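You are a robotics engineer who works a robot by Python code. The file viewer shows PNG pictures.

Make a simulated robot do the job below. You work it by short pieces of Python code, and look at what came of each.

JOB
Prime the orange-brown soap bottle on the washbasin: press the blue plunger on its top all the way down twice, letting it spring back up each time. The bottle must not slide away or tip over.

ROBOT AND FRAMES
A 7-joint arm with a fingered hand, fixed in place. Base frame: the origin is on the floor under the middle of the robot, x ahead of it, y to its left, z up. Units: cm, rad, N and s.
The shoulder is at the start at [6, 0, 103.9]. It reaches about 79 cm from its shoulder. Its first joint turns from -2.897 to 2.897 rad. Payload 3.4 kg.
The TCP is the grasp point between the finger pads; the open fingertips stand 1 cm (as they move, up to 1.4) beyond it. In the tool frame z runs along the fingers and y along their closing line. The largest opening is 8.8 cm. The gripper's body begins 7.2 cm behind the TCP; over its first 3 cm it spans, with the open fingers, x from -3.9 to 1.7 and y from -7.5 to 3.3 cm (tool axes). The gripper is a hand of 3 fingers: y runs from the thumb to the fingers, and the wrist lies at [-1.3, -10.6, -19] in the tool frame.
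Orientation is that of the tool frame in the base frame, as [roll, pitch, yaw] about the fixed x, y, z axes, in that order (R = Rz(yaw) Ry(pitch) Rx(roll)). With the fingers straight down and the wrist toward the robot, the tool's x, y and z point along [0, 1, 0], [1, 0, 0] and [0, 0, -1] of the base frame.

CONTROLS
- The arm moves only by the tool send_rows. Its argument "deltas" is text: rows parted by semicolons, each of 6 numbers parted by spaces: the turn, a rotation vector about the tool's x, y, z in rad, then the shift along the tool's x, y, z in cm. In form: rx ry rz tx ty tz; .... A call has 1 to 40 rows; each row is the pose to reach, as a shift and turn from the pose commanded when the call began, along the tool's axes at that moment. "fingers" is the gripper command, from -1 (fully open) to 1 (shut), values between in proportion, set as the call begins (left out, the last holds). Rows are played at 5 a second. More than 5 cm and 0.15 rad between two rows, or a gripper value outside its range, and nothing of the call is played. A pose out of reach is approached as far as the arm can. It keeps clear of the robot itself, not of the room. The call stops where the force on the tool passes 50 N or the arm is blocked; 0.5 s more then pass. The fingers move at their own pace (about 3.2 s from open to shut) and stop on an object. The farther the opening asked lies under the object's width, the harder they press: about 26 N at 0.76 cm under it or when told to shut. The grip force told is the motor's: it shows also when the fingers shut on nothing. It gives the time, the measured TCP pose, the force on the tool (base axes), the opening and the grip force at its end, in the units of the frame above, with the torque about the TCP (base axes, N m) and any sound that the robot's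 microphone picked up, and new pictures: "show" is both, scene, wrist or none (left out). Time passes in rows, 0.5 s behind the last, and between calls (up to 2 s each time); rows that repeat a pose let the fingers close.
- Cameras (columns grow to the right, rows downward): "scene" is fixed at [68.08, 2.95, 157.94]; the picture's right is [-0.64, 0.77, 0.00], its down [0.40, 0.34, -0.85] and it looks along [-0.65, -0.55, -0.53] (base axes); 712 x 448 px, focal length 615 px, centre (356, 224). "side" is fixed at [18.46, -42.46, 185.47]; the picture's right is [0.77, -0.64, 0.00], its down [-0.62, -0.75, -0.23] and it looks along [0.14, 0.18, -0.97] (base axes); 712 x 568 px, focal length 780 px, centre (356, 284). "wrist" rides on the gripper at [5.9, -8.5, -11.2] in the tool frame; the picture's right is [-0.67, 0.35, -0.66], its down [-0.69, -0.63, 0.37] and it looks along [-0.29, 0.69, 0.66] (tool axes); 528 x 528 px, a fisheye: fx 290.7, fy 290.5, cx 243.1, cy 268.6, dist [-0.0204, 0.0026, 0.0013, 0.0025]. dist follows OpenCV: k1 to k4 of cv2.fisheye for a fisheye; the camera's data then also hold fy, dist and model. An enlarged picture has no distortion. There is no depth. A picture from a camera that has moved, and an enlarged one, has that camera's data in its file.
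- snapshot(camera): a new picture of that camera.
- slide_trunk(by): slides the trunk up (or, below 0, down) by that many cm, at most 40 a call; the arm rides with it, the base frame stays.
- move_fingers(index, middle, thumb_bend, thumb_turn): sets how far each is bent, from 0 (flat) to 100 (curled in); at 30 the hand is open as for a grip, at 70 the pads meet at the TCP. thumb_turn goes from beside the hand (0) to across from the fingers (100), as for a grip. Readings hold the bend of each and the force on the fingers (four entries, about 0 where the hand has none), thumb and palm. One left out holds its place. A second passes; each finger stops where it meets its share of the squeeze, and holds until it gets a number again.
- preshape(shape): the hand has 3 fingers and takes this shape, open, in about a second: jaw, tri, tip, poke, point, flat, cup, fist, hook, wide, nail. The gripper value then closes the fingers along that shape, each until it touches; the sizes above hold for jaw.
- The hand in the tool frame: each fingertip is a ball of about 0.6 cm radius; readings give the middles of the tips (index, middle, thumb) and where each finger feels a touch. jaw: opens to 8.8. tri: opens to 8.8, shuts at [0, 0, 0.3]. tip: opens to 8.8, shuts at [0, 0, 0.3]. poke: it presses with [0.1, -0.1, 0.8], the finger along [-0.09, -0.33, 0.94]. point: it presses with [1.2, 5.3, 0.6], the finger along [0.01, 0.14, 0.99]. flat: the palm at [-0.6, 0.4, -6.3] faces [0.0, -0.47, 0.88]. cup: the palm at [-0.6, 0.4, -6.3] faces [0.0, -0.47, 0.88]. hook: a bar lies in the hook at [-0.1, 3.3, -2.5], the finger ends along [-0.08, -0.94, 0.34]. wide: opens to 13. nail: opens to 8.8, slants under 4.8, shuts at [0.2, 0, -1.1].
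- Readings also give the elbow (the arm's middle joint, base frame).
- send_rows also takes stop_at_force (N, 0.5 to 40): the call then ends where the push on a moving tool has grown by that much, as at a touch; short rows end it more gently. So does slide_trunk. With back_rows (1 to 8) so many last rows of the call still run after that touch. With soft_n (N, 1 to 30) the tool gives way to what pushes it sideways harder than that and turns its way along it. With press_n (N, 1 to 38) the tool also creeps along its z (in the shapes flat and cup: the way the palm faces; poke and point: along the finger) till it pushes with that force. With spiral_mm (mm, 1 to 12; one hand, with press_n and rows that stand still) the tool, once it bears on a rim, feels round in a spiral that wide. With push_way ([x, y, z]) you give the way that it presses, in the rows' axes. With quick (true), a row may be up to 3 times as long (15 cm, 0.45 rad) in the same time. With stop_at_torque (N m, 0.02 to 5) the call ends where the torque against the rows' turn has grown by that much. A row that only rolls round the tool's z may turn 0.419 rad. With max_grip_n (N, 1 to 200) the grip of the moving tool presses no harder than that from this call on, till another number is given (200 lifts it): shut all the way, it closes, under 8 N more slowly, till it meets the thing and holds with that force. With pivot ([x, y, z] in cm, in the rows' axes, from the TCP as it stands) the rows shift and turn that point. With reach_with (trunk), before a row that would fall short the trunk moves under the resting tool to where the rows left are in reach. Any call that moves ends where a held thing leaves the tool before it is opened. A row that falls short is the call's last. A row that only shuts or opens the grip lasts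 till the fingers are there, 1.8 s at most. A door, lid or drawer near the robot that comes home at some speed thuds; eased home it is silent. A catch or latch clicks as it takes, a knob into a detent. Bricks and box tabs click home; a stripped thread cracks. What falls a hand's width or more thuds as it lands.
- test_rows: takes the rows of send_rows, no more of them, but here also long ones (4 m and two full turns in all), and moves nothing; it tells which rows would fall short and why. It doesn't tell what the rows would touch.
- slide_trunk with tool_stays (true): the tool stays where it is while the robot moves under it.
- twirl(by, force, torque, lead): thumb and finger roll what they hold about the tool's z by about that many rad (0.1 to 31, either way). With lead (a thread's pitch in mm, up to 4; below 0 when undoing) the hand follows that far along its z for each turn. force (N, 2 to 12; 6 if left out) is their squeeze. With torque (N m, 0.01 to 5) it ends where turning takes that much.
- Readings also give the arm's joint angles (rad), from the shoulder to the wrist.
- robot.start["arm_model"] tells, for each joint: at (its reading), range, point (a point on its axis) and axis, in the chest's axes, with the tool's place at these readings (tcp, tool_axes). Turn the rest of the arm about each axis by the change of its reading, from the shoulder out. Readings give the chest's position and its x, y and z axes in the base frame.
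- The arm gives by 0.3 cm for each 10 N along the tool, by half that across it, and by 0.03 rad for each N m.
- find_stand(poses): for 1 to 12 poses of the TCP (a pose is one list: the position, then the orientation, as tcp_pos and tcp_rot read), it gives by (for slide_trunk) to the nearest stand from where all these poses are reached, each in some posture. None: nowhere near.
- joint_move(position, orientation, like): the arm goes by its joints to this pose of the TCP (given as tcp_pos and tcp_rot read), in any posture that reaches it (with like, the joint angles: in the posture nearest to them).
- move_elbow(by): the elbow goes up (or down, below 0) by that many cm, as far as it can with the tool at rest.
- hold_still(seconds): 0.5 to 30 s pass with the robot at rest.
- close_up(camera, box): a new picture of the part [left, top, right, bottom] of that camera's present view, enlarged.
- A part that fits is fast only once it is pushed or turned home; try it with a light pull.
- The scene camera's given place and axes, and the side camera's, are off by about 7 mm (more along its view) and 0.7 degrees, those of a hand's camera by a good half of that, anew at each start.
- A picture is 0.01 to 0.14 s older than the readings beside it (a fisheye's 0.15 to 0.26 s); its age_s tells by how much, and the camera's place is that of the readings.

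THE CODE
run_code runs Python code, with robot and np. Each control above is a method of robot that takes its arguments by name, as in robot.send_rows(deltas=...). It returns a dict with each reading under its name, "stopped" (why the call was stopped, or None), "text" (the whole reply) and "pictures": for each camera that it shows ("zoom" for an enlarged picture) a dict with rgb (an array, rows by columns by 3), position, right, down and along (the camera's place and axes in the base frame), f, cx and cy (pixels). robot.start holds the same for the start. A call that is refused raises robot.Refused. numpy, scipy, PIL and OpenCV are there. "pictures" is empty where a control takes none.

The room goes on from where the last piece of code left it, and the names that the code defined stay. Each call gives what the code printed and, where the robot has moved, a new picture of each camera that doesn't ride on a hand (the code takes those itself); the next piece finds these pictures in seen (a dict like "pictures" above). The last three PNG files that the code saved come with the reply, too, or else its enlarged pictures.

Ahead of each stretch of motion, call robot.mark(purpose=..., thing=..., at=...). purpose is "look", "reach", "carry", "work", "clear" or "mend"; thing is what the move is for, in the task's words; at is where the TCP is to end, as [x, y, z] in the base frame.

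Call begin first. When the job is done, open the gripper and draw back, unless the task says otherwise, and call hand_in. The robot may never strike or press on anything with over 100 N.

Request:
begin()

```text
The code runs in /workdir/runs/start0.
t: 0.0
tcp_pos: [20.88, -26.92, 129.69]
tcp_rot: [-3.141, 0.0, 1.57]
contact_force: [0.1, 0.4, -0.9]
moment: [0.01, -0.04, 0.01]
width: 8.75
gripper_force: 0.1
shape: jaw
bend: [30.0, 30.0, 30.0, 97.0]
finger forces: [0.0, 0.0, 0.0, 0.1, 0.0, 0.0]
fingertips: [[0.51, 4.91, 0.22], [-0.92, 5.05, 0.29], [0.04, -5.07, 0.16]]
joint angles: [1.035, 0.007, -0.387, 1.03, 0.684, 1.906, -1.122]
elbow: [6.46, -3.49, 129.97]
trunk travel left (down, up): [-51.2, 7.8]
chest position: [-0.15, -0.01, 103.92]
chest axes: [[1.0, 0.0, 0.0008], [0.0, 1.0, -0.0001], [-0.0008, 0.0001, 1.0]]
at 0 s; pictures: scene, side
```

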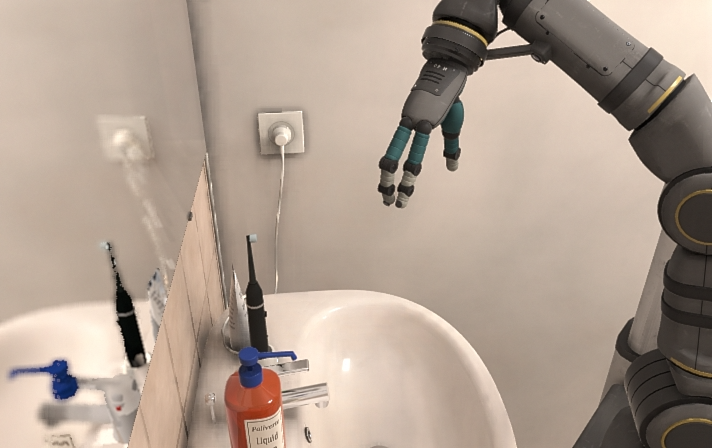

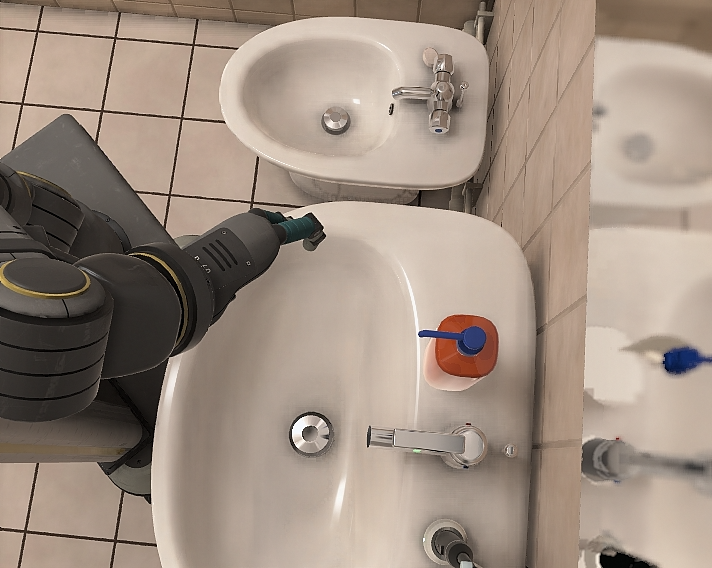

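```python
import numpy as np
from PIL import Image
print({k:v for k,v in robot.start.items() if k not in('pictures','text')})
for k,p in robot.start['pictures'].items():
    print(k,{a:b for a,b in p.items() if a!='rgb'})
a=robot.close_up(camera='scene',box=[205,330,325,448]); za=a['pictures']['zoom']
b=robot.close_up(camera='side',box=[405,295,515,400]); zb=b['pictures']['zoom']
for n,z in(('za',za),('zb',zb)):
    print({a:b for a,b in z.items() if a!='rgb'}, z['rgb'].shape)
    Image.fromarray(z['rgb']).save(n+'.png')
w=robot.snapshot(camera='wrist')['pictures']['wrist']
Image.fromarray(w['rgb']).save('w.png')
print({a:b for a,b in w.items() if a!='rgb'})
```

```text
{'stopped': None, 't': 0.0, 'tcp_pos': [20.88, -26.92, 129.69], 'tcp_rot': [-3.141, 0.0, 1.57], 'contact_force': [0.1, 0.4, -0.9], 'moment': [0.01, -0.04, 0.01], 'width': 8.75, 'gripper_force': 0.1, 'shape': 'jaw', 'bend': [30.0, 30.0, 30.0, 97.0], 'finger forces': [0.0, 0.0, 0.0, 0.1, 0.0, 0.0], 'fingertips': [[0.51, 4.91, 0.22], [-0.92, 5.05, 0.29], [0.04, -5.07, 0.16]], 'joint angles': [1.035, 0.007, -0.387, 1.03, 0.684, 1.906, -1.122], 'elbow': [6.46, -3.49, 129.97], 'trunk travel left (down, up)': [-51.2, 7.8], 'chest position': [-0.15, -0.01, 103.92], 'chest axes': [[1.0, 0.0, 0.0008], [0.0, 1.0, -0.0001], [-0.0008, 0.0001, 1.0]], 'arm_model': {'at': [1.03428, 0.00698, -0.38711, 1.02905, 0.68434, 1.90677, -1.12155], 'range': [[-2.86234, 2.86234], [-1.46608, 2.05949], [-2.56563, 2.56563], [0.03491, 2.56563], [-2.86234, 2.86234], [-2.00713, 2.00713], [-3.00197, 3.00197]], 'point': [[6.07, -0.01, -15.32], [6.09, -0.01, 0.03], [6.12, -0.06, 7.84], [6.71, -3.56, 26.04], [7.75, -10.28, 34.06], [10.49, -28.25, 44.83], [14.69, -28.25, 39.23]], 'axis': [[-0.0008, 0.0001, -1.0], [0.8595, 0.5111, -0.0006], [0.0044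, -0.0061, 1.0], [0.9889, 0.1488, -0.0034], [0.1297, -0.8504, 0.5099], [0.7201, 0.4343, 0.5412], [0.6008, 0.0, -0.7994]], 'slides': [False, False, False, False, False, False, False], 'tcp': [21.05, -26.98, 25.83], 'tool_axes': [[0.0, 1.0, 0.0], [1.0, 0.0, -0.0013], [-0.0013, 0.0, -1.0]]}}
scene {'position': array([ 68.08,   2.95, 157.94]), 'right': array([-0.6422,  0.7665,  0.    ]), 'down': array([ 0.4039,  0.3384, -0.8499]), 'along': array([-0.6515, -0.5458, -0.5269]), 'f': 615.4, 'cx': 356.0, 'cy': 224.0, 'age_s': 0.015}
wrist {'position': array([ 12.34, -21.1 , 141.02]), 'right': array([ 0.3485, -0.6695,  0.6561]), 'down': array([-0.6296, -0.6857, -0.3653]), 'along': array([ 0.6944, -0.2858, -0.6604]), 'f': 290.7, 'cx': 243.1, 'cy': 268.6, 'fy': 290.5, 'dist': array([-0.0204,  0.0026,  0.0013,  0.0025]), 'model': 'fisheye', 'age_s': 0.209}
side {'position': array([ 18.46, -42.46, 185.47]), 'right': array([ 0.771 , -0.6369,  0.    ]), 'down': array([-0.6202, -0.7508, -0.2274]), 'along': array([ 0.1448,  0.1753, -0.9738]), 'f': 780.3, 'cx': 356.0, 'cy': 284.0, 'age_s': 0.026}
{'position': array([ 68.08,   2.95, 157.94]), 'right': array([-0.6422,  0.7665,  0.    ]), 'down': array([ 0.4039,  0.3384, -0.8499]), 'along': array([-0.6515, -0.5458, -0.5269]), 'f': 2336.6, 'cx': 701.5, 'cy': -402.4, 'age_s': 0.015} (448, 712, 3)
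{'position': array([ 18.46, -42.46, 185.47]), 'right': array([ 0.771 , -0.6369,  0.    ]), 'down': array([-0.6202, -0.7508, -0.2274]), 'along': array([ 0.1448,  0.1753, -0.9738]), 'f': 4221.0, 'cx': -206.6, 'cy': -59.5, 'age_s': 0.026} (568, 712, 3)
{'position': array([ 12.34, -21.1 , 141.02]), 'right': array([ 0.3485, -0.6695,  0.6561]), 'down': array([-0.6296, -0.6857, -0.3653]), 'along': array([ 0.6944, -0.2858, -0.6604]), 'f': 290.7, 'cx': 243.1, 'cy': 268.6, 'fy': 290.5, 'dist': array([-0.0204,  0.0026,  0.0013,  0.0025]), 'model': 'fisheye', 'age_s': 0.209}
at 0 s; pictures: za.png, zb.png, w.png
```

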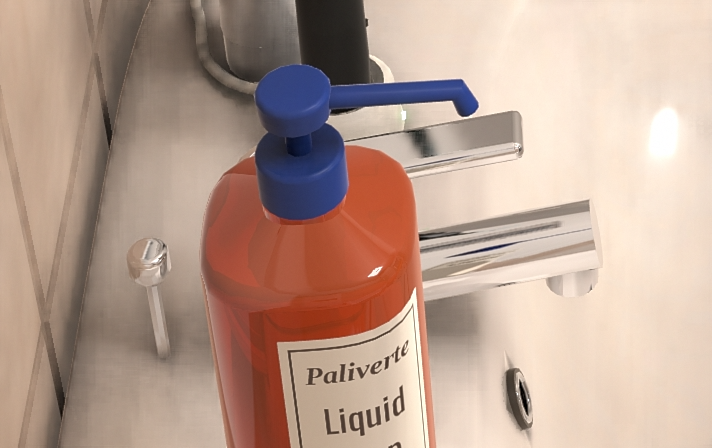

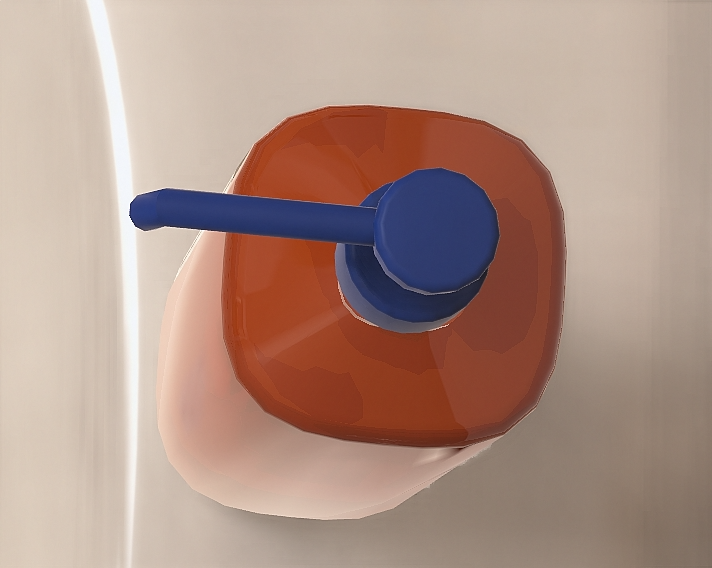

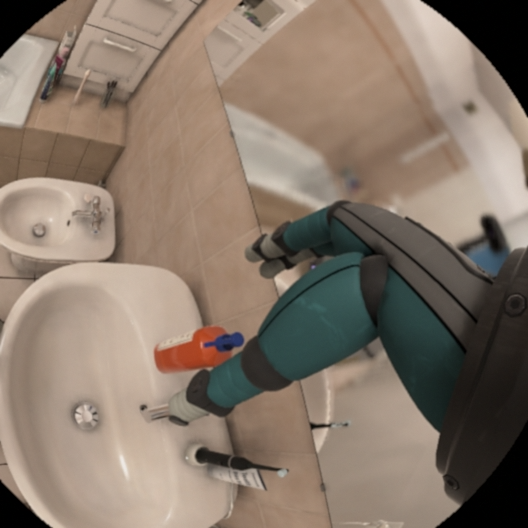

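```python
from scipy.spatial.transform import Rotation as Rot
def ray(c,u,v):
    d=c['right']*(u-c['cx'])/c['f']+c['down']*(v-c['cy'])/c.get('fy',c['f'])+c['along']
    return np.array(c['position'],float),d/np.linalg.norm(d)
def tri(rs):
    A=np.zeros((3,3));b=np.zeros(3)
    for p,d in rs:
        M=np.eye(3)-np.outer(d,d);A+=M;b+=M@p
    x=np.linalg.solve(A,b)
    return x,[np.linalg.norm(np.cross(x-p,d)) for p,d in rs]
def proj(c,x):
    d=np.array(x)-c['position'];z=d@c['along']
    return np.array([c['cx']+c['f']*(d@c['right'])/z,c['cy']+c.get('fy',c['f'])*(d@c['down'])/z])
print(tri([ray(za,293,88),ray(zb,437,228)]))
print('spout',tri([ray(za,468,105),ray(zb,140,212)]))
R0=Rot.from_euler('xyz',robot.start['tcp_rot']).as_matrix();p0=np.array(robot.start['tcp_pos'])
tips=[p0+R0@np.array(t) for t in robot.start['fingertips']]
print(tips)
from PIL import ImageDraw
zc=robot.close_up(camera='scene',box=[360,130,480,220])['pictures']['zoom']
zd=robot.close_up(camera='side',box=[240,180,350,270])['pictures']['zoom']
for n,z in(('zc',zc),('zd',zd)):
    im=Image.fromarray(z['rgb']);d=ImageDraw.Draw(im)
    for t in tips:
        u,v=proj(z,t);r=0.6*z['f']/((t-z['position'])@z['along'])
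        d.ellipse([u-r,v-r,u+r,v+r],outline='red');print(n,u,v,r)
    im.save(n+'.png')
zw=robot.close_up(camera='wrist',box=[150,300,260,400])['pictures']['zoom']
Image.fromarray(zw['rgb']).save('zw.png')
print({a:b for a,b in zw.items() if a!='rgb'})
```

```text
(array([ 35.75247662, -40.34150946, 107.77878865]), [np.float64(0.008443001377665493), np.float64(0.008443001377654611)])
spout (array([ 31.95849977, -36.57569903, 106.60262729]), [np.float64(0.10806498496764026), np.float64(0.10806498496763878)])
[array([ 25.79027332, -26.41391002, 129.46709011]), array([ 25.92909302, -27.84402102, 129.39700715]), array([ 15.80993953, -26.87596256, 129.53300478])]
zc 280.6260856330133 320.50916404337863 31.37709162400415
zc 216.41730807104142 303.29092268909324 30.99244856365008
zc 539.6701642909126 136.6003974356836 28.148286304502193
zd 355.8655776652081 331.0860345885337 50.58557091114943
zd 440.8469979689609 415.02525228228853 50.7265655397811
zd -296.31312517882793 887.2122082721737 52.00142300541112
{'position': array([ 12.34, -21.1 , 141.02]), 'right': array([ 0.3485, -0.6695,  0.6561]), 'down': array([-0.6296, -0.6857, -0.3653]), 'along': array([ 0.6944, -0.2858, -0.6604]), 'f': 1248.2, 'cx': 449.5, 'cy': -121.6, 'age_s': 0.209}
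at 0 s; pictures: zc.png, zd.png, zw.png
```

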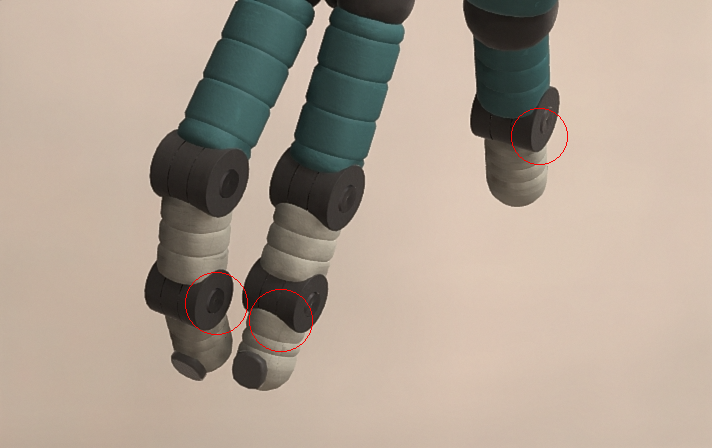

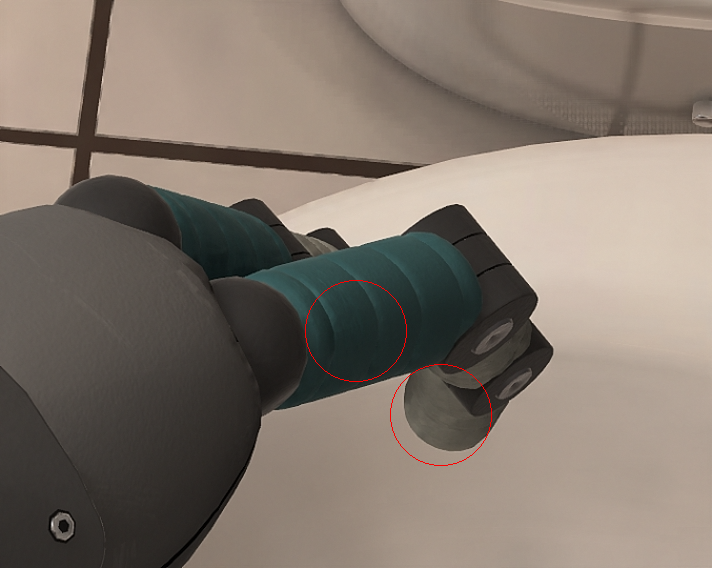

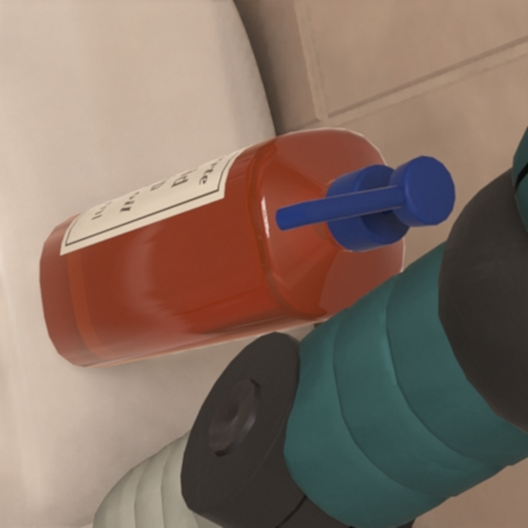

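```python
print(zc['f'],zd['f'])
def corr(c,zref,du,dv,dist,frac=0.5):
    # true pixel = predicted + (du,dv) at distance dist; split in rotation and translation
    c=dict(c);au=du/zref['f'];av=dv/zref['f']
    c['cx']=c['cx']+frac*au*c['f'];c['cy']=c['cy']+frac*av*c['f']
    c['position']=c['position']-(1-frac)*dist*(au*c['right']+av*c['down'])
    return c
for fr in (0,0.5,1):
    A=corr(za,zc,-19,42,60,fr);B=corr(zb,zd,9,-10,58,fr)
    print(fr,tri([ray(A,293,88),ray(B,437,228)]),tri([ray(A,293,88),ray(B,437,228),ray(zw,430,190)]))
print(tri([ray(B,437,228),ray(zw,430,190)]))
P=np.array([35.6,-40.4,108.6])
print('cap dia',124/zb['f']*((P-zb['position'])@zb['along']),75/za['f']*((P-za['position'])@za['along']))
print('body',340/zb['f']*((P-[0,0,8]-zb['position'])@zb['along']))
# wall: mirror lower edge in scene & side
S=robot.start['pictures']['scene'];D=robot.start['pictures']['side']
def plane(c,a,b):
    p,d1=ray(c,*a);_,d2=ray(c,*b);n=np.cross(d1,d2);n/=np.linalg.norm(n);return n,n@p
n1,c1=plane(S,(206,155),(128,446));n2,c2=plane(D,(596,5),(579,560))
dr=np.cross(n1,n2);dr/=np.linalg.norm(dr)
x=np.linalg.solve(np.array([n1,n2,dr]),[c1,c2,dr@P]);print('mirror edge',x,dr,np.linalg.norm((x-P)[:2]))
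```

```text
3063.5 4924.5
0 (array([ 35.32892429, -40.31228979, 108.60420805]), [np.float64(0.09846037117171759), np.float64(0.09846037117172171)]) (array([ 35.2639326 , -40.32985583, 108.41230066]), [np.float64(0.10208736435202022), np.float64(0.18215893768869276), np.float64(0.14924205813390515)])
0.5 (array([ 35.28260303, -40.31352993, 108.67153983]), [np.float64(0.10438378442412914), np.float64(0.10438378442412413)]) (array([ 35.22149867, -40.31904676, 108.47463887]), [np.float64(0.11318461662750436), np.float64(0.18798685435356974), np.float64(0.16147484830897257)])
1 (array([ 35.23644445, -40.31468826, 108.73897726]), [np.float64(0.11035978465754014), np.float64(0.11035978465753869)]) (array([ 35.17919949, -40.30815898, 108.53705121]), [np.float64(0.12434948644167391), np.float64(0.19505141612725455), np.float64(0.17592993309773816)])
(array([ 35.42537025, -40.408367  , 108.0254746 ]), [np.float64(0.060236915338046156), np.float64(0.060236915338055294)])
cap dia 2.2825575702440184 2.2731232132157837
body 6.8861394551054245
mirror edge [ 43.47132702 -48.71420062 106.76832044] [-0.71863422 -0.69301114  0.05744927] 11.449179926355404
at 0 s; pictures: none, as the robot has not moved
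```

```python
P=np.array([35.3,-40.35,108.5])
robot.mark(purpose='reach',thing='blue plunger of the soap bottle',at=[35.3,-40.35,111.5])
r=robot.preshape(shape='poke');print(r['text'])
w=robot.snapshot(camera='wrist')['pictures']['wrist'];Image.fromarray(w['rgb']).save('w.png')
z=robot.close_up(camera='scene',box=[340,90,500,220]);print(z['text']);Image.fromarray(z['pictures']['zoom']['rgb']).save('zc.png')
```

```text
t: 1.6
tcp_pos: [20.91, -26.92, 129.67]
tcp_rot: [3.141, 0.0, 1.57]
contact_force: [0.5, 0.2, 0.4]
moment: [-0.02, 0.0, -0.01]
width: 0.0
gripper_force: 0.1
shape: poke
bend: [65.0, 89.0, 100.0, 93.0]
finger forces: [0.1, 0.0, 0.0, 0.0, 0.1, 0.0]
fingertips: [[0.09, 0.76, 0.45], [-0.81, -0.15, -3.43], [0.94, 0.19, -3.15]]
joint angles: [1.033, 0.005, -0.386, 1.031, 0.684, 1.904, -1.122]
elbow: [6.46, -3.49, 129.97]
trunk travel left (down, up): [-51.2, 7.8]
chest position: [-0.15, -0.01, 103.92]
chest axes: [[1.0, 0.0, 0.0008], [0.0, 1.0, -0.0001], [-0.0008, 0.0001, 1.0]]
3.45 times; it has an f, cx and cy of its own
at 2 s; pictures: scene, side, w.png, zc.png
```

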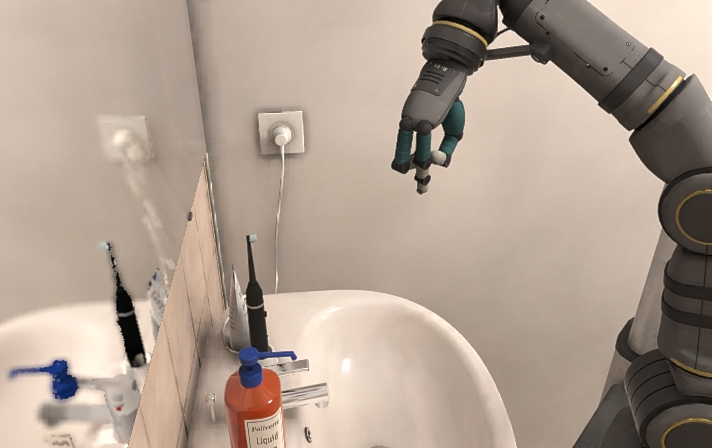

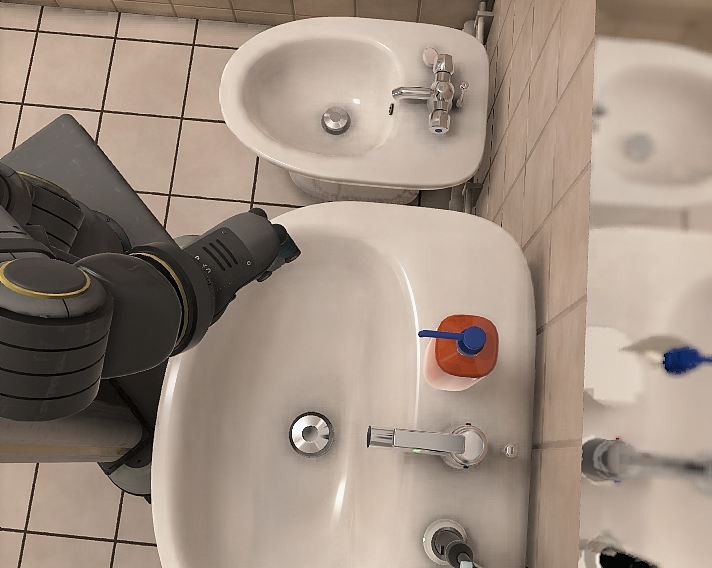

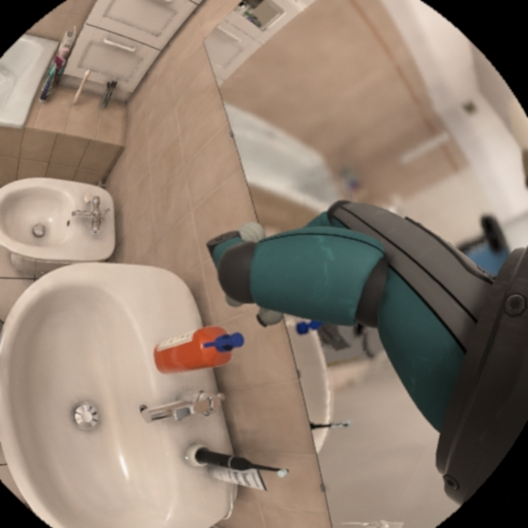

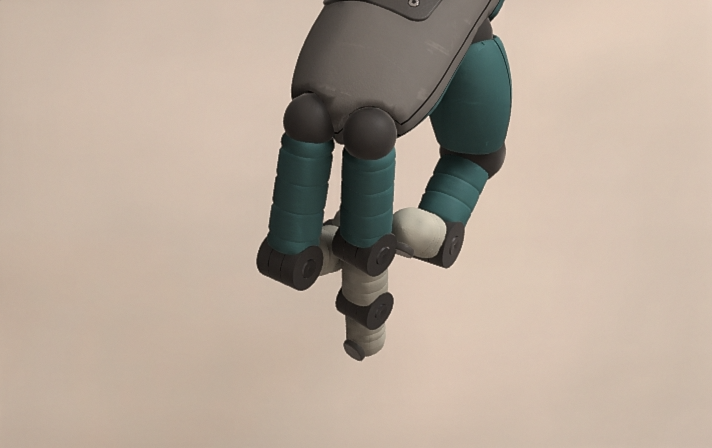

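```python
fdir=np.array([-0.09,-0.33,0.94]);fdir/=np.linalg.norm(fdir)
Rdown=np.array([[0,1,0],[1,0,0],[0,0,-1.]])
ax=np.cross(fdir,[0,0,1]);Rt=Rot.from_rotvec(ax/np.linalg.norm(ax)*np.arccos(fdir[2])).as_matrix()
Rg=Rot.from_euler('z',-25,degrees=True).as_matrix()@Rdown@Rt
print(Rg@fdir,Rot.from_matrix(Rg).as_euler('xyz'))
tipT=np.array([0.1,-0.1,0.8])
hover=P+[0,0,2.2]-Rg@tipT
print(hover,'wrist',hover+Rg@[-1.3,-10.6,-19],'cam',hover+Rg@[5.9,-8.5,-11.2])
def rows(poses,pc,Rc):
    out=[]
    for p,R in poses:
        rv=Rot.from_matrix(Rc.T@R).as_rotvec();t=Rc.T@(p-pc)
        out.append(' '.join('%.4f'%v for v in list(rv)+list(t)))
    return '; '.join(out)
pc=np.array(r['tcp_pos']);Rc=Rot.from_euler('xyz',r['tcp_rot']).as_matrix()
N=14;rv=Rot.from_matrix(Rc.T@Rg).as_rotvec()
c1=hover+[0,0,9]
poses=[]
for i in range(1,N+1):
    s=i/N;s=s*s*(3-2*s)
    p=(1-s)**2*pc+2*s*(1-s)*c1+s*s*hover
    poses.append((p,Rc@Rot.from_rotvec(rv*s).as_matrix()))
print(np.round([np.linalg.norm(poses[i+1][0]-poses[i][0]) for i in range(N-1)],2))
print(robot.test_rows(deltas=rows(poses+[(hover-[0,0,5],Rg)],pc,Rc))['text'])
print('toothbrush', tri([ray(S,256,300),ray(D,460,553)]))
s=robot.snapshot(camera='scene');print(s['text'])
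```

```text
[ 1.93551422e-16 -1.60324338e-17 -1.00000000e+00] [ 2.80397042 -0.09009485  1.14982926]
[ 35.07458743 -40.43587352 111.4757673 ] wrist [ 19.14291425 -36.14245485 125.71649573] cam [ 26.48481581 -30.91599115 119.72729222]
[1.72 2.52 3.02 3.24 3.22 3.01 2.68 2.3  1.91 1.53 1.15 0.74 0.26]
every row is in reach
fingertips at the last pose, as now bent (base frame): [[35.9, -40.7, 106.4], [33.5, -40.9, 109.6], [34.6, -39.5, 109.7]]
toothbrush (array([ 21.21794703, -56.36718711,  98.35435592]), [np.float64(0.05146908208814711), np.float64(0.051469082088136706)])
taken
at 2 s; pictures: scene, side
```

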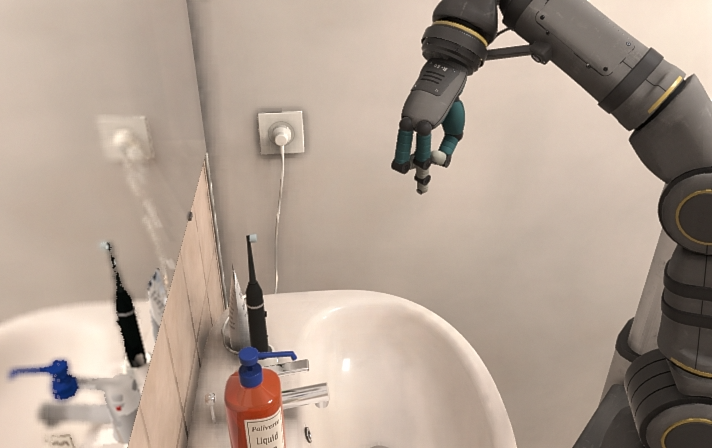

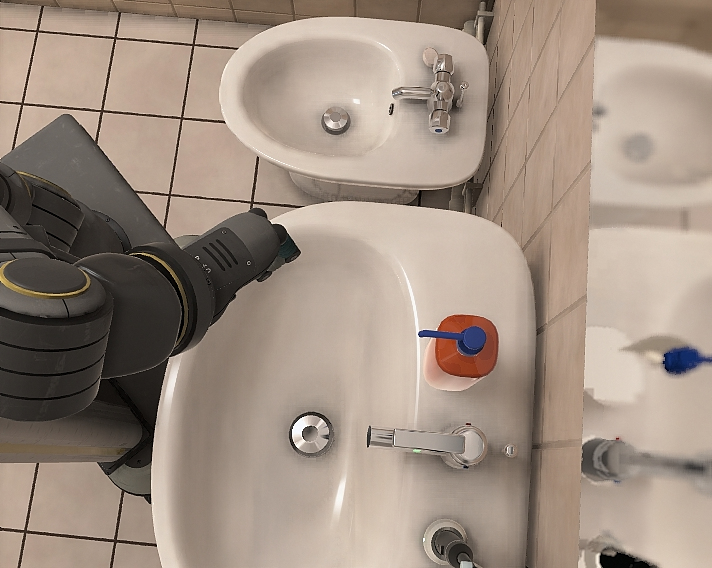

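```python
z=robot.close_up(camera='scene',box=[365,140,483,214])['pictures']['zoom']
zz=corr(z,zc,-19,42,60,0.5)
im=Image.fromarray(z['rgb']).resize((1424,896),Image.LANCZOS);d=ImageDraw.Draw(im)
t=pc+Rc@np.array(r['fingertips'][0]);u,v=2*proj(zz,t);rr=2*0.6*z['f']/((t-z['position'])@z['along'])
d.ellipse([u-rr,v-rr,u+rr,v+rr],outline='red')
u,v=2*proj(zz,pc+Rc@tipT);d.ellipse([u-3,v-3,u+3,v+3],fill='lime')
im.save('tip.png')
z2=robot.close_up(camera='wrist',box=[225,275,315,355])['pictures']['zoom']
im=Image.fromarray(z2['rgb']);d=ImageDraw.Draw(im)
u,v=proj(z2,t);rr=0.6*z2['f']/((t-z2['position'])@z2['along'])
d.ellipse([u-rr,v-rr,u+rr,v+rr],outline='red')
u,v=proj(z2,pc+Rc@tipT);d.ellipse([u-3,v-3,u+3,v+3],fill='lime')
im.save('tipw.png')
```

```text
at 2 s; pictures: tip.png, tipw.png
```

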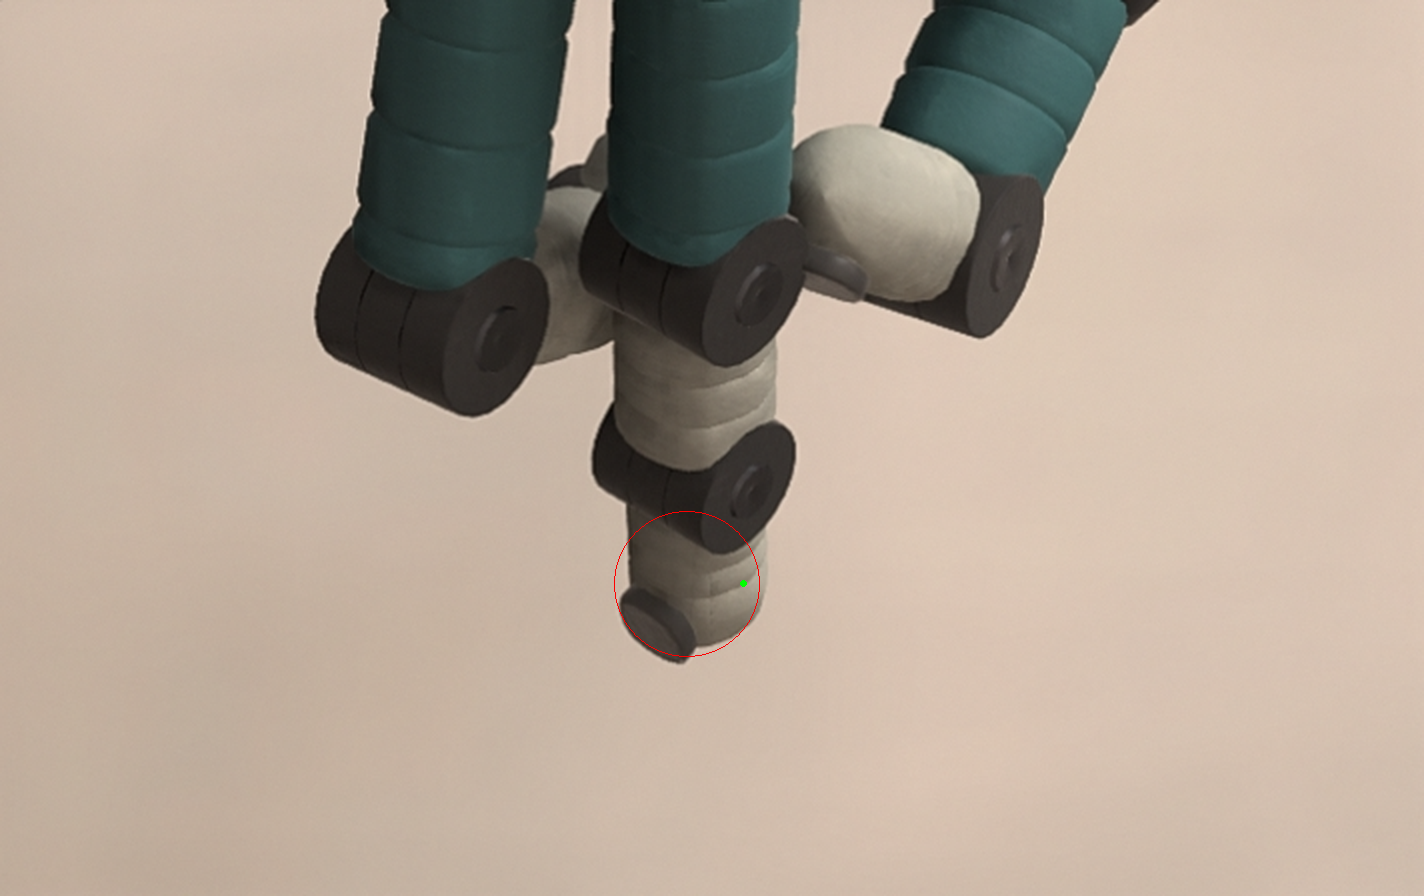

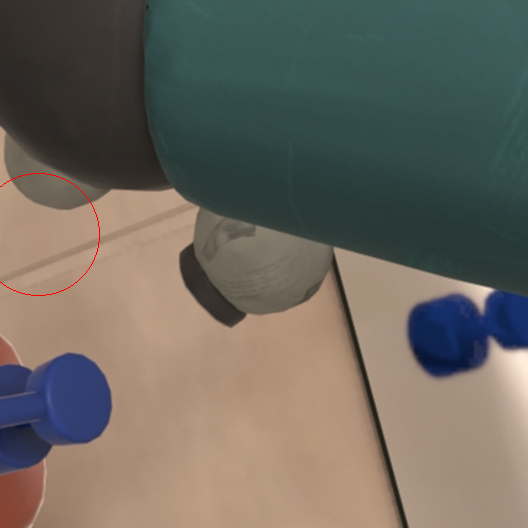

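```python
tipA=np.array([0.08,0.2,0.9])
hover=P+[0,0,2.0]-Rg@tipA
c1=hover+[0,0,9];poses=[]
for i in range(1,N+1):
    s=i/N;s=s*s*(3-2*s)
    poses.append(((1-s)**2*pc+2*s*(1-s)*c1+s*s*hover,Rc@Rot.from_rotvec(rv*s).as_matrix()))
robot.mark(purpose='reach',thing='blue plunger of the soap bottle',at=[float(v) for v in hover])
r=robot.send_rows(deltas=rows(poses,pc,Rc),show='wrist');print(hover);print(r['text'])
cmd=hover.copy()
Image.fromarray(r['pictures']['wrist']['rgb']).save('w.png')
BOX=[192,310,310,400]
z=robot.close_up(camera='scene',box=BOX)['pictures']['zoom'];Image.fromarray(z['rgb']).save('s1.png');zs0=z
z2=robot.close_up(camera='wrist',box=[160,275,280,395])['pictures']['zoom'];Image.fromarray(z2['rgb']).save('w1.png')
```

```text
[ 34.79432878 -40.28807345 111.27256826]
t: 5.5
tcp_pos: [34.83, -40.39, 111.43]
tcp_rot: [2.807, -0.085, 1.151]
contact_force: [-0.1, -0.3, -0.2]
moment: [0.0, 0.01, 0.01]
width: 0.0
gripper_force: 0.0
shape: poke
bend: [71.0, 93.0, 100.0, 100.0]
finger forces: [0.1, 0.0, 0.0, 0.0, 0.0, 0.1]
fingertips: [[0.25, 0.12, 0.29], [-0.74, -0.32, -3.88], [0.49, -0.19, -3.49]]
joint angles: [0.946, 0.155, -0.307, 1.642, 1.037, 0.894, -1.267]
elbow: [9.54, -6.29, 128.96]
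joints allow a turn about the tool's z of: [0.524, -1.396]
trunk travel left (down, up): [-51.2, 7.8]
chest position: [-0.13, -0.02, 103.92]
chest axes: [[1.0, 0.0, 0.0006], [0.0, 1.0, 0.0], [-0.0006, 0.0, 1.0]]
at 5 s; pictures: scene, side, w.png, s1.png, w1.png
```

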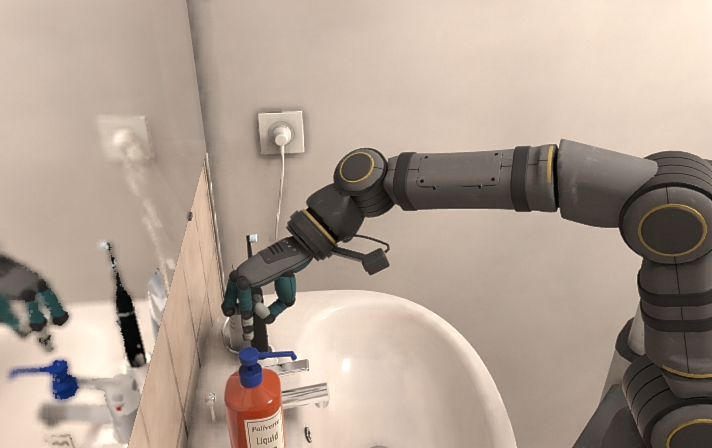

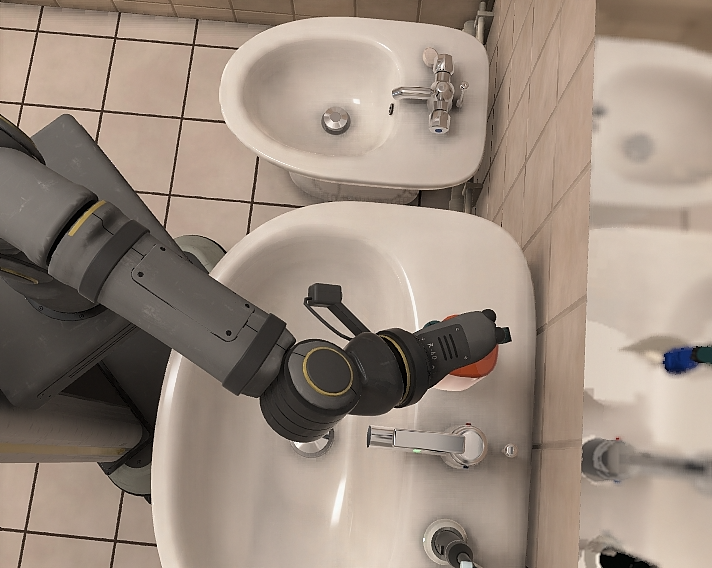

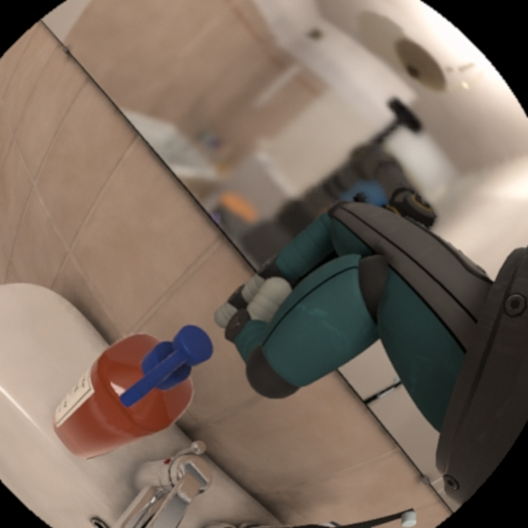

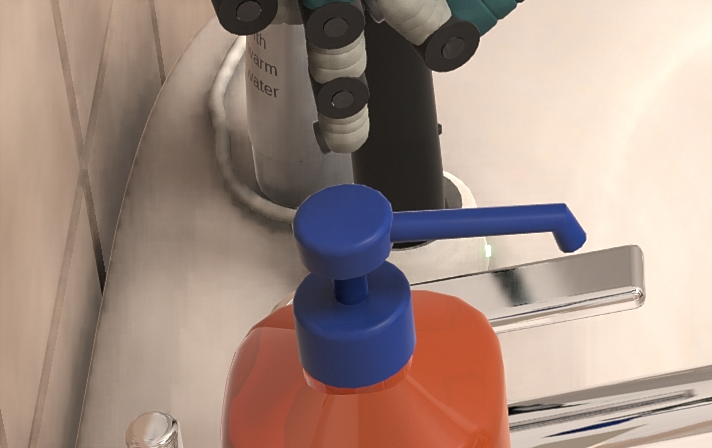

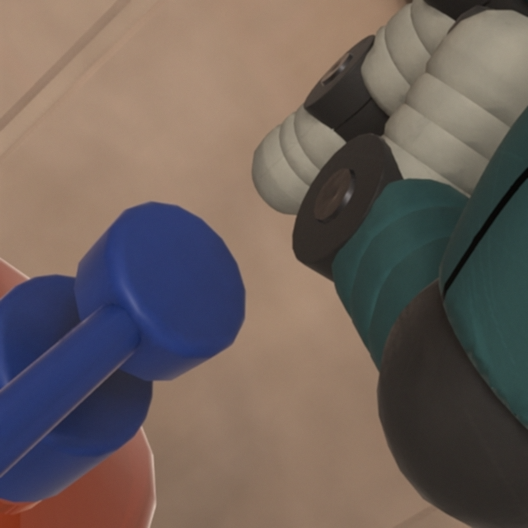

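```python
pm=np.array(r['tcp_pos']);Rm=Rot.from_euler('xyz',r['tcp_rot']).as_matrix()
ball=pm+Rm@np.array(r['fingertips'][0]);print('ball',ball)
zA=corr(z,zc,-19,42,60,0.5)
print(proj(zA,ball),proj(z2,ball))
b,e=tri([ray(zA,345,129),ray(z2,296,169)]);c,e2=tri([ray(zA,342,216),ray(z2,178,277)])
print(b,e,c,e2,c-b,ball+c-b)
# shift cameras so that the ball fits
def shift(cam,u,v,X):
    cam=dict(cam);p,d=ray(cam,u,v);cam['position']=p+(X-p)-d*((X-p)@d);return cam
A=shift(zA,345,129,ball);W=shift(z2,296,169,ball)
print(tri([ray(A,342,216),ray(W,178,277)]))
C,e=tri([ray(A,342,216),ray(W,178,277),ray(B,437,228)]);print(C,e)
im=Image.fromarray(z['rgb']).resize((1424,896),Image.LANCZOS);d=ImageDraw.Draw(im)
for h,rad,col in[(0,1.14,'yellow'),(1.1,1.14,'lime'),(2.6,1.4,'cyan'),(4.2,1.4,'white')]:
    pts=[tuple(2*proj(A,C+[rad*np.cos(a),rad*np.sin(a),-h])) for a in np.linspace(0,2*np.pi,60)]
    d.line(pts,fill=col)
im.save('fit.png')
```

```text
ball [ 35.13010683 -40.229361   111.21755941]
[336.01333865 129.50502687] [325.20946118 174.31262219]
[ 35.08477798 -39.8635349  111.2499483 ] [np.float64(0.1421398516475449), np.float64(0.14213985164751908)] [ 35.17840007 -40.1629203  108.42046867] [np.float64(0.20804815548299363), np.float64(0.20804815548298822)] [ 0.0936221  -0.2993854  -2.82947964] [ 35.22372893 -40.5287464  108.38807978]
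(array([ 35.22223558, -40.54586124, 108.34214931]), [np.float64(0.07881052230881896), np.float64(0.07881052230881222)])
[ 35.28280683 -40.4504941  108.42614198] [np.float64(0.0956648510275607), np.float64(0.1327976824744828), np.float64(0.1216426156898925)]
at 5 s; pictures: fit.png
```

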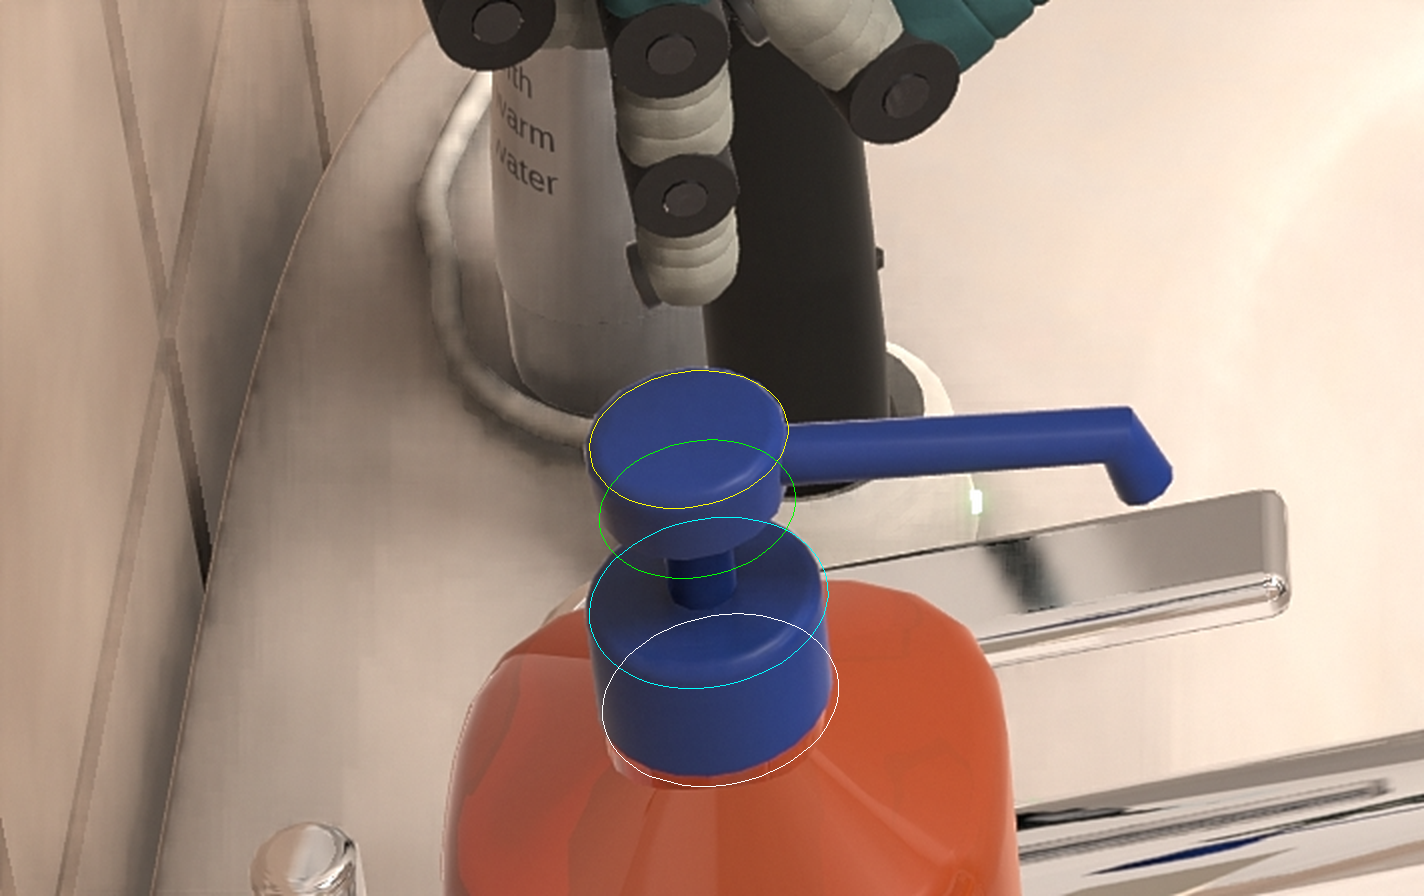

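```python
def go(offs,**k):
    return robot.send_rows(deltas=rows([(np.array(o,float),Rg) for o in offs],np.zeros(3),Rg),**k)
def brief(r):
    pm=np.array(r['tcp_pos']);Rm=Rot.from_euler('xyz',r['tcp_rot']).as_matrix()
    print(r['text']);print('ball',np.round(pm+Rm@np.array(r['fingertips'][0]),2))
def shots(n):
    z=robot.close_up(camera='scene',box=BOX)['pictures']['zoom'];Image.fromarray(z['rgb']).save('s%s.png'%n)
    z2=robot.close_up(camera='wrist',box=[160,275,280,395])['pictures']['zoom'];Image.fromarray(z2['rgb']).save('w%s.png'%n)
    return z,z2
lat=np.array([0.1,-0.25])
robot.mark(purpose='work',thing='blue plunger of the soap bottle',at=[34.93,-40.64,107.7])
offs=[[*(lat*0.5),-0.5],[*lat,-1.0],[*lat,-1.5],[*lat,-1.9]]+[[*lat,-h] for h in(2.2,2.5,2.8,3.1,3.4,3.7)]
r=go(offs,stop_at_force=20);brief(r);shots(2);
```

```text
t: 7.9
tcp_pos: [34.99, -40.6, 108.0]
tcp_rot: [2.801, -0.087, 1.154]
contact_force: [0.3, 0.2, 7.5]
moment: [0.01, -0.06, 0.04]
width: 0.0
gripper_force: 0.1
shape: poke
bend: [71.0, 93.0, 100.0, 100.0]
finger forces: [7.9, 0.0, 0.0, 0.0, 0.0, 0.0]
fingertips: [[0.25, 0.12, 0.29], [-0.74, -0.32, -3.88], [0.49, -0.19, -3.49]]
touch: [[0.21, 0.32, 0.88], -, -]
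joint angles: [0.96, 0.188, -0.295, 1.712, 1.127, 0.846, -1.391]
elbow: [9.74, -7.19, 129.11]
joints allow a turn about the tool's z of: [0.524, -1.571]
trunk travel left (down, up): [-51.2, 7.8]
chest position: [-0.16, 0.04, 103.93]
chest axes: [[1.0, 0.0, 0.001], [0.0, 1.0, -0.0006], [-0.001, 0.0006, 1.0]]
ball [ 35.29 -40.44 107.79]
at 9 s; pictures: scene, side, s2.png, w2.png
```

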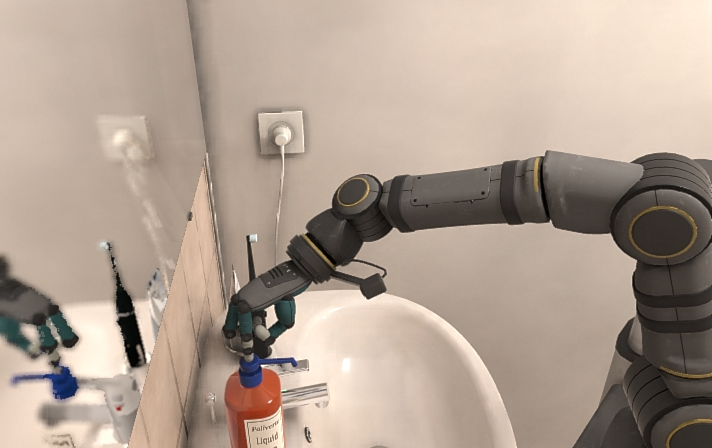

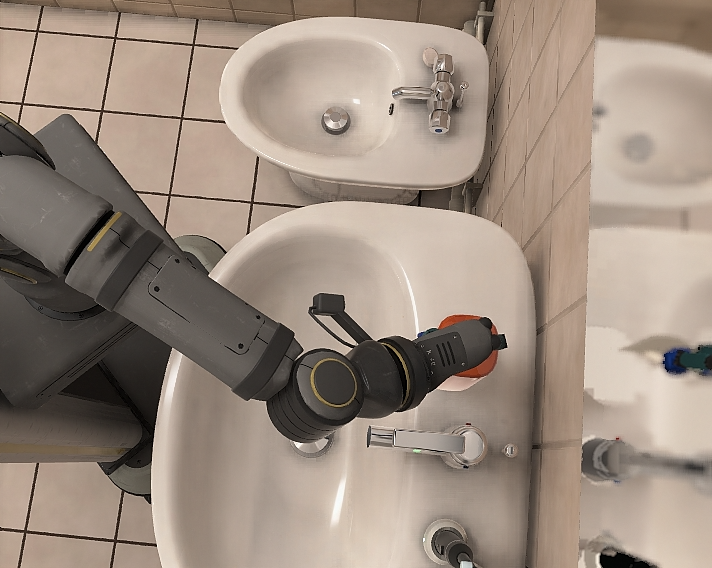

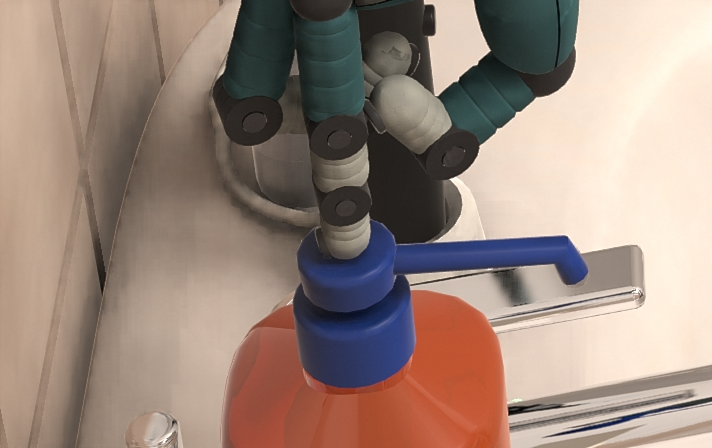

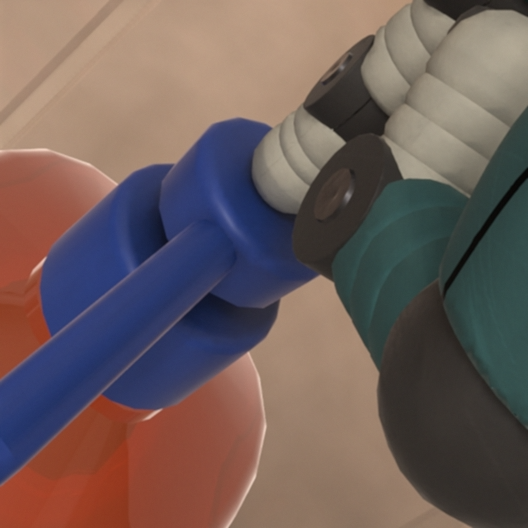

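```python
robot.mark(purpose='work',thing='blue plunger of the soap bottle',at=[34.99,-40.6,107.5])
r=go([[0,0,-h] for h in(0.2,0.4,0.6,0.8,1.0)],stop_at_force=12);brief(r);shots(3);
```

```text
t: 11.9
tcp_pos: [34.97, -40.56, 108.02]
tcp_rot: [2.794, -0.09, 1.151]
contact_force: [-0.4, -0.1, 8.1]
moment: [0.0, -0.03, 0.01]
width: 0.0
gripper_force: 0.0
shape: poke
bend: [71.0, 93.0, 100.0, 100.0]
finger forces: [7.7, 0.0, 0.1, 0.0, 0.0, 0.1]
fingertips: [[0.25, 0.12, 0.29], [-0.74, -0.32, -3.88], [0.51, -0.28, -3.49]]
touch: [[0.1, 0.28, 0.85], -, -]
joint angles: [0.962, 0.185, -0.295, 1.721, 1.143, 0.846, -1.401]
elbow: [9.64, -6.78, 128.97]
joints allow a turn about the tool's z of: [0.524, -1.571]
trunk travel left (down, up): [-51.2, 7.8]
chest position: [-0.17, 0.02, 103.9]
chest axes: [[1.0, 0.0, 0.0011], [0.0, 1.0, -0.0004], [-0.0011, 0.0004, 1.0]]
stopped in row 5: the force on the tool changed by as much as was asked; the commanded pose now lies on the row's line, as far along as the tool got
ball [ 35.27 -40.4  107.81]
at 14 s; pictures: scene, side, s3.png, w3.png
```

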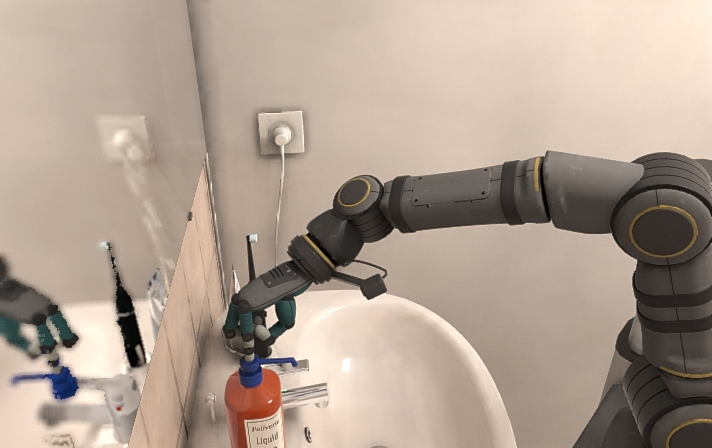

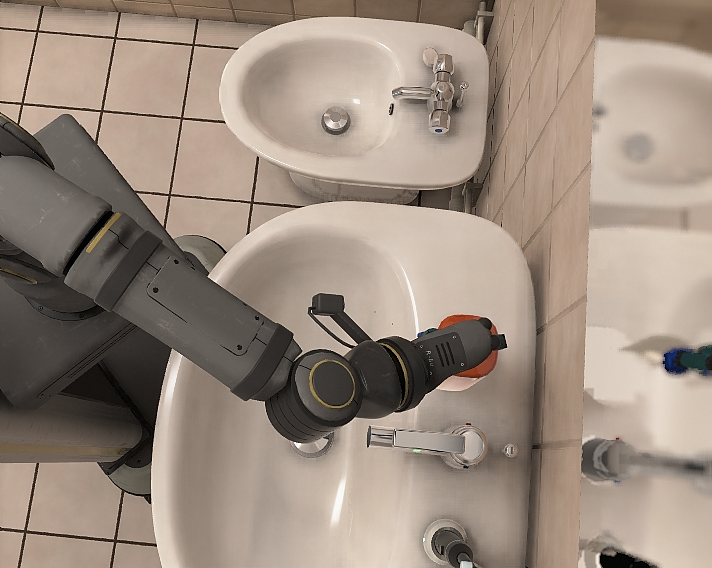

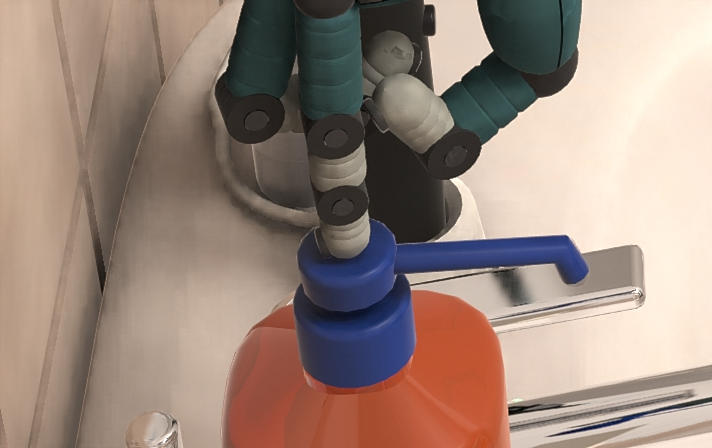

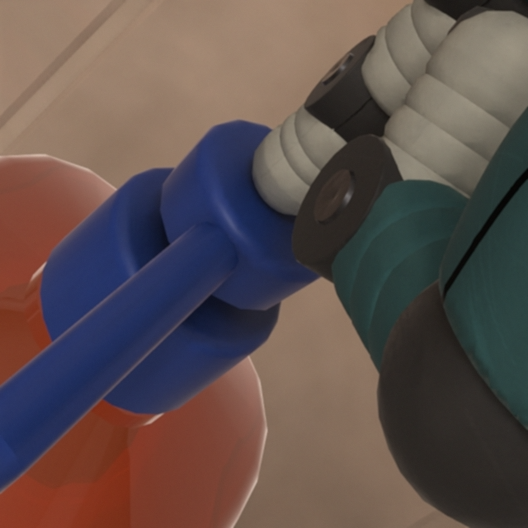

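```python
robot.mark(purpose='work',thing='blue plunger of the soap bottle',at=[34.97,-40.6,109.7])
r=go([[0,0,h] for h in(0.4,0.9,1.5,2.0)]);brief(r);z4,_=shots(4)
zs=robot.close_up(camera='side',box=[365,295,485,390])['pictures']['zoom'];Image.fromarray(zs['rgb']).save('side4.png')
def spout(z):
    a=z['rgb'].astype(int);m=(a[...,2]>a[...,0]+30);m[:,:430]=False
    ys,xs=np.nonzero(m);return xs.mean().round(1),ys.mean().round(1)
print(spout(zs0),spout(z4))
```

```text
t: 15.5
tcp_pos: [34.84, -40.45, 109.54]
tcp_rot: [2.804, -0.089, 1.151]
contact_force: [-0.5, 0.3, -0.3]
moment: [0.01, 0.0, -0.03]
width: 0.0
gripper_force: 0.1
shape: poke
bend: [71.0, 93.0, 100.0, 100.0]
finger forces: [0.0, 0.0, 0.0, 0.0, 0.1, 0.0]
fingertips: [[0.27, -0.12, 0.24], [-0.74, -0.32, -3.88], [0.51, -0.28, -3.49]]
joint angles: [0.951, 0.171, -0.304, 1.684, 1.084, 0.866, -1.33]
elbow: [9.73, -6.97, 128.79]
joints allow a turn about the tool's z of: [0.524, -1.396]
trunk travel left (down, up): [-51.2, 7.8]
chest position: [-0.13, -0.02, 103.92]
chest axes: [[1.0, 0.0, 0.0007], [0.0, 1.0, 0.0], [-0.0007, 0.0, 1.0]]
ball [ 34.93 -40.17 109.3 ]
(np.float64(510.6), np.float64(226.3)) (np.float64(510.9), np.float64(227.5))
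at 15 s; pictures: scene, side, s4.png, w4.png, side4.png
```

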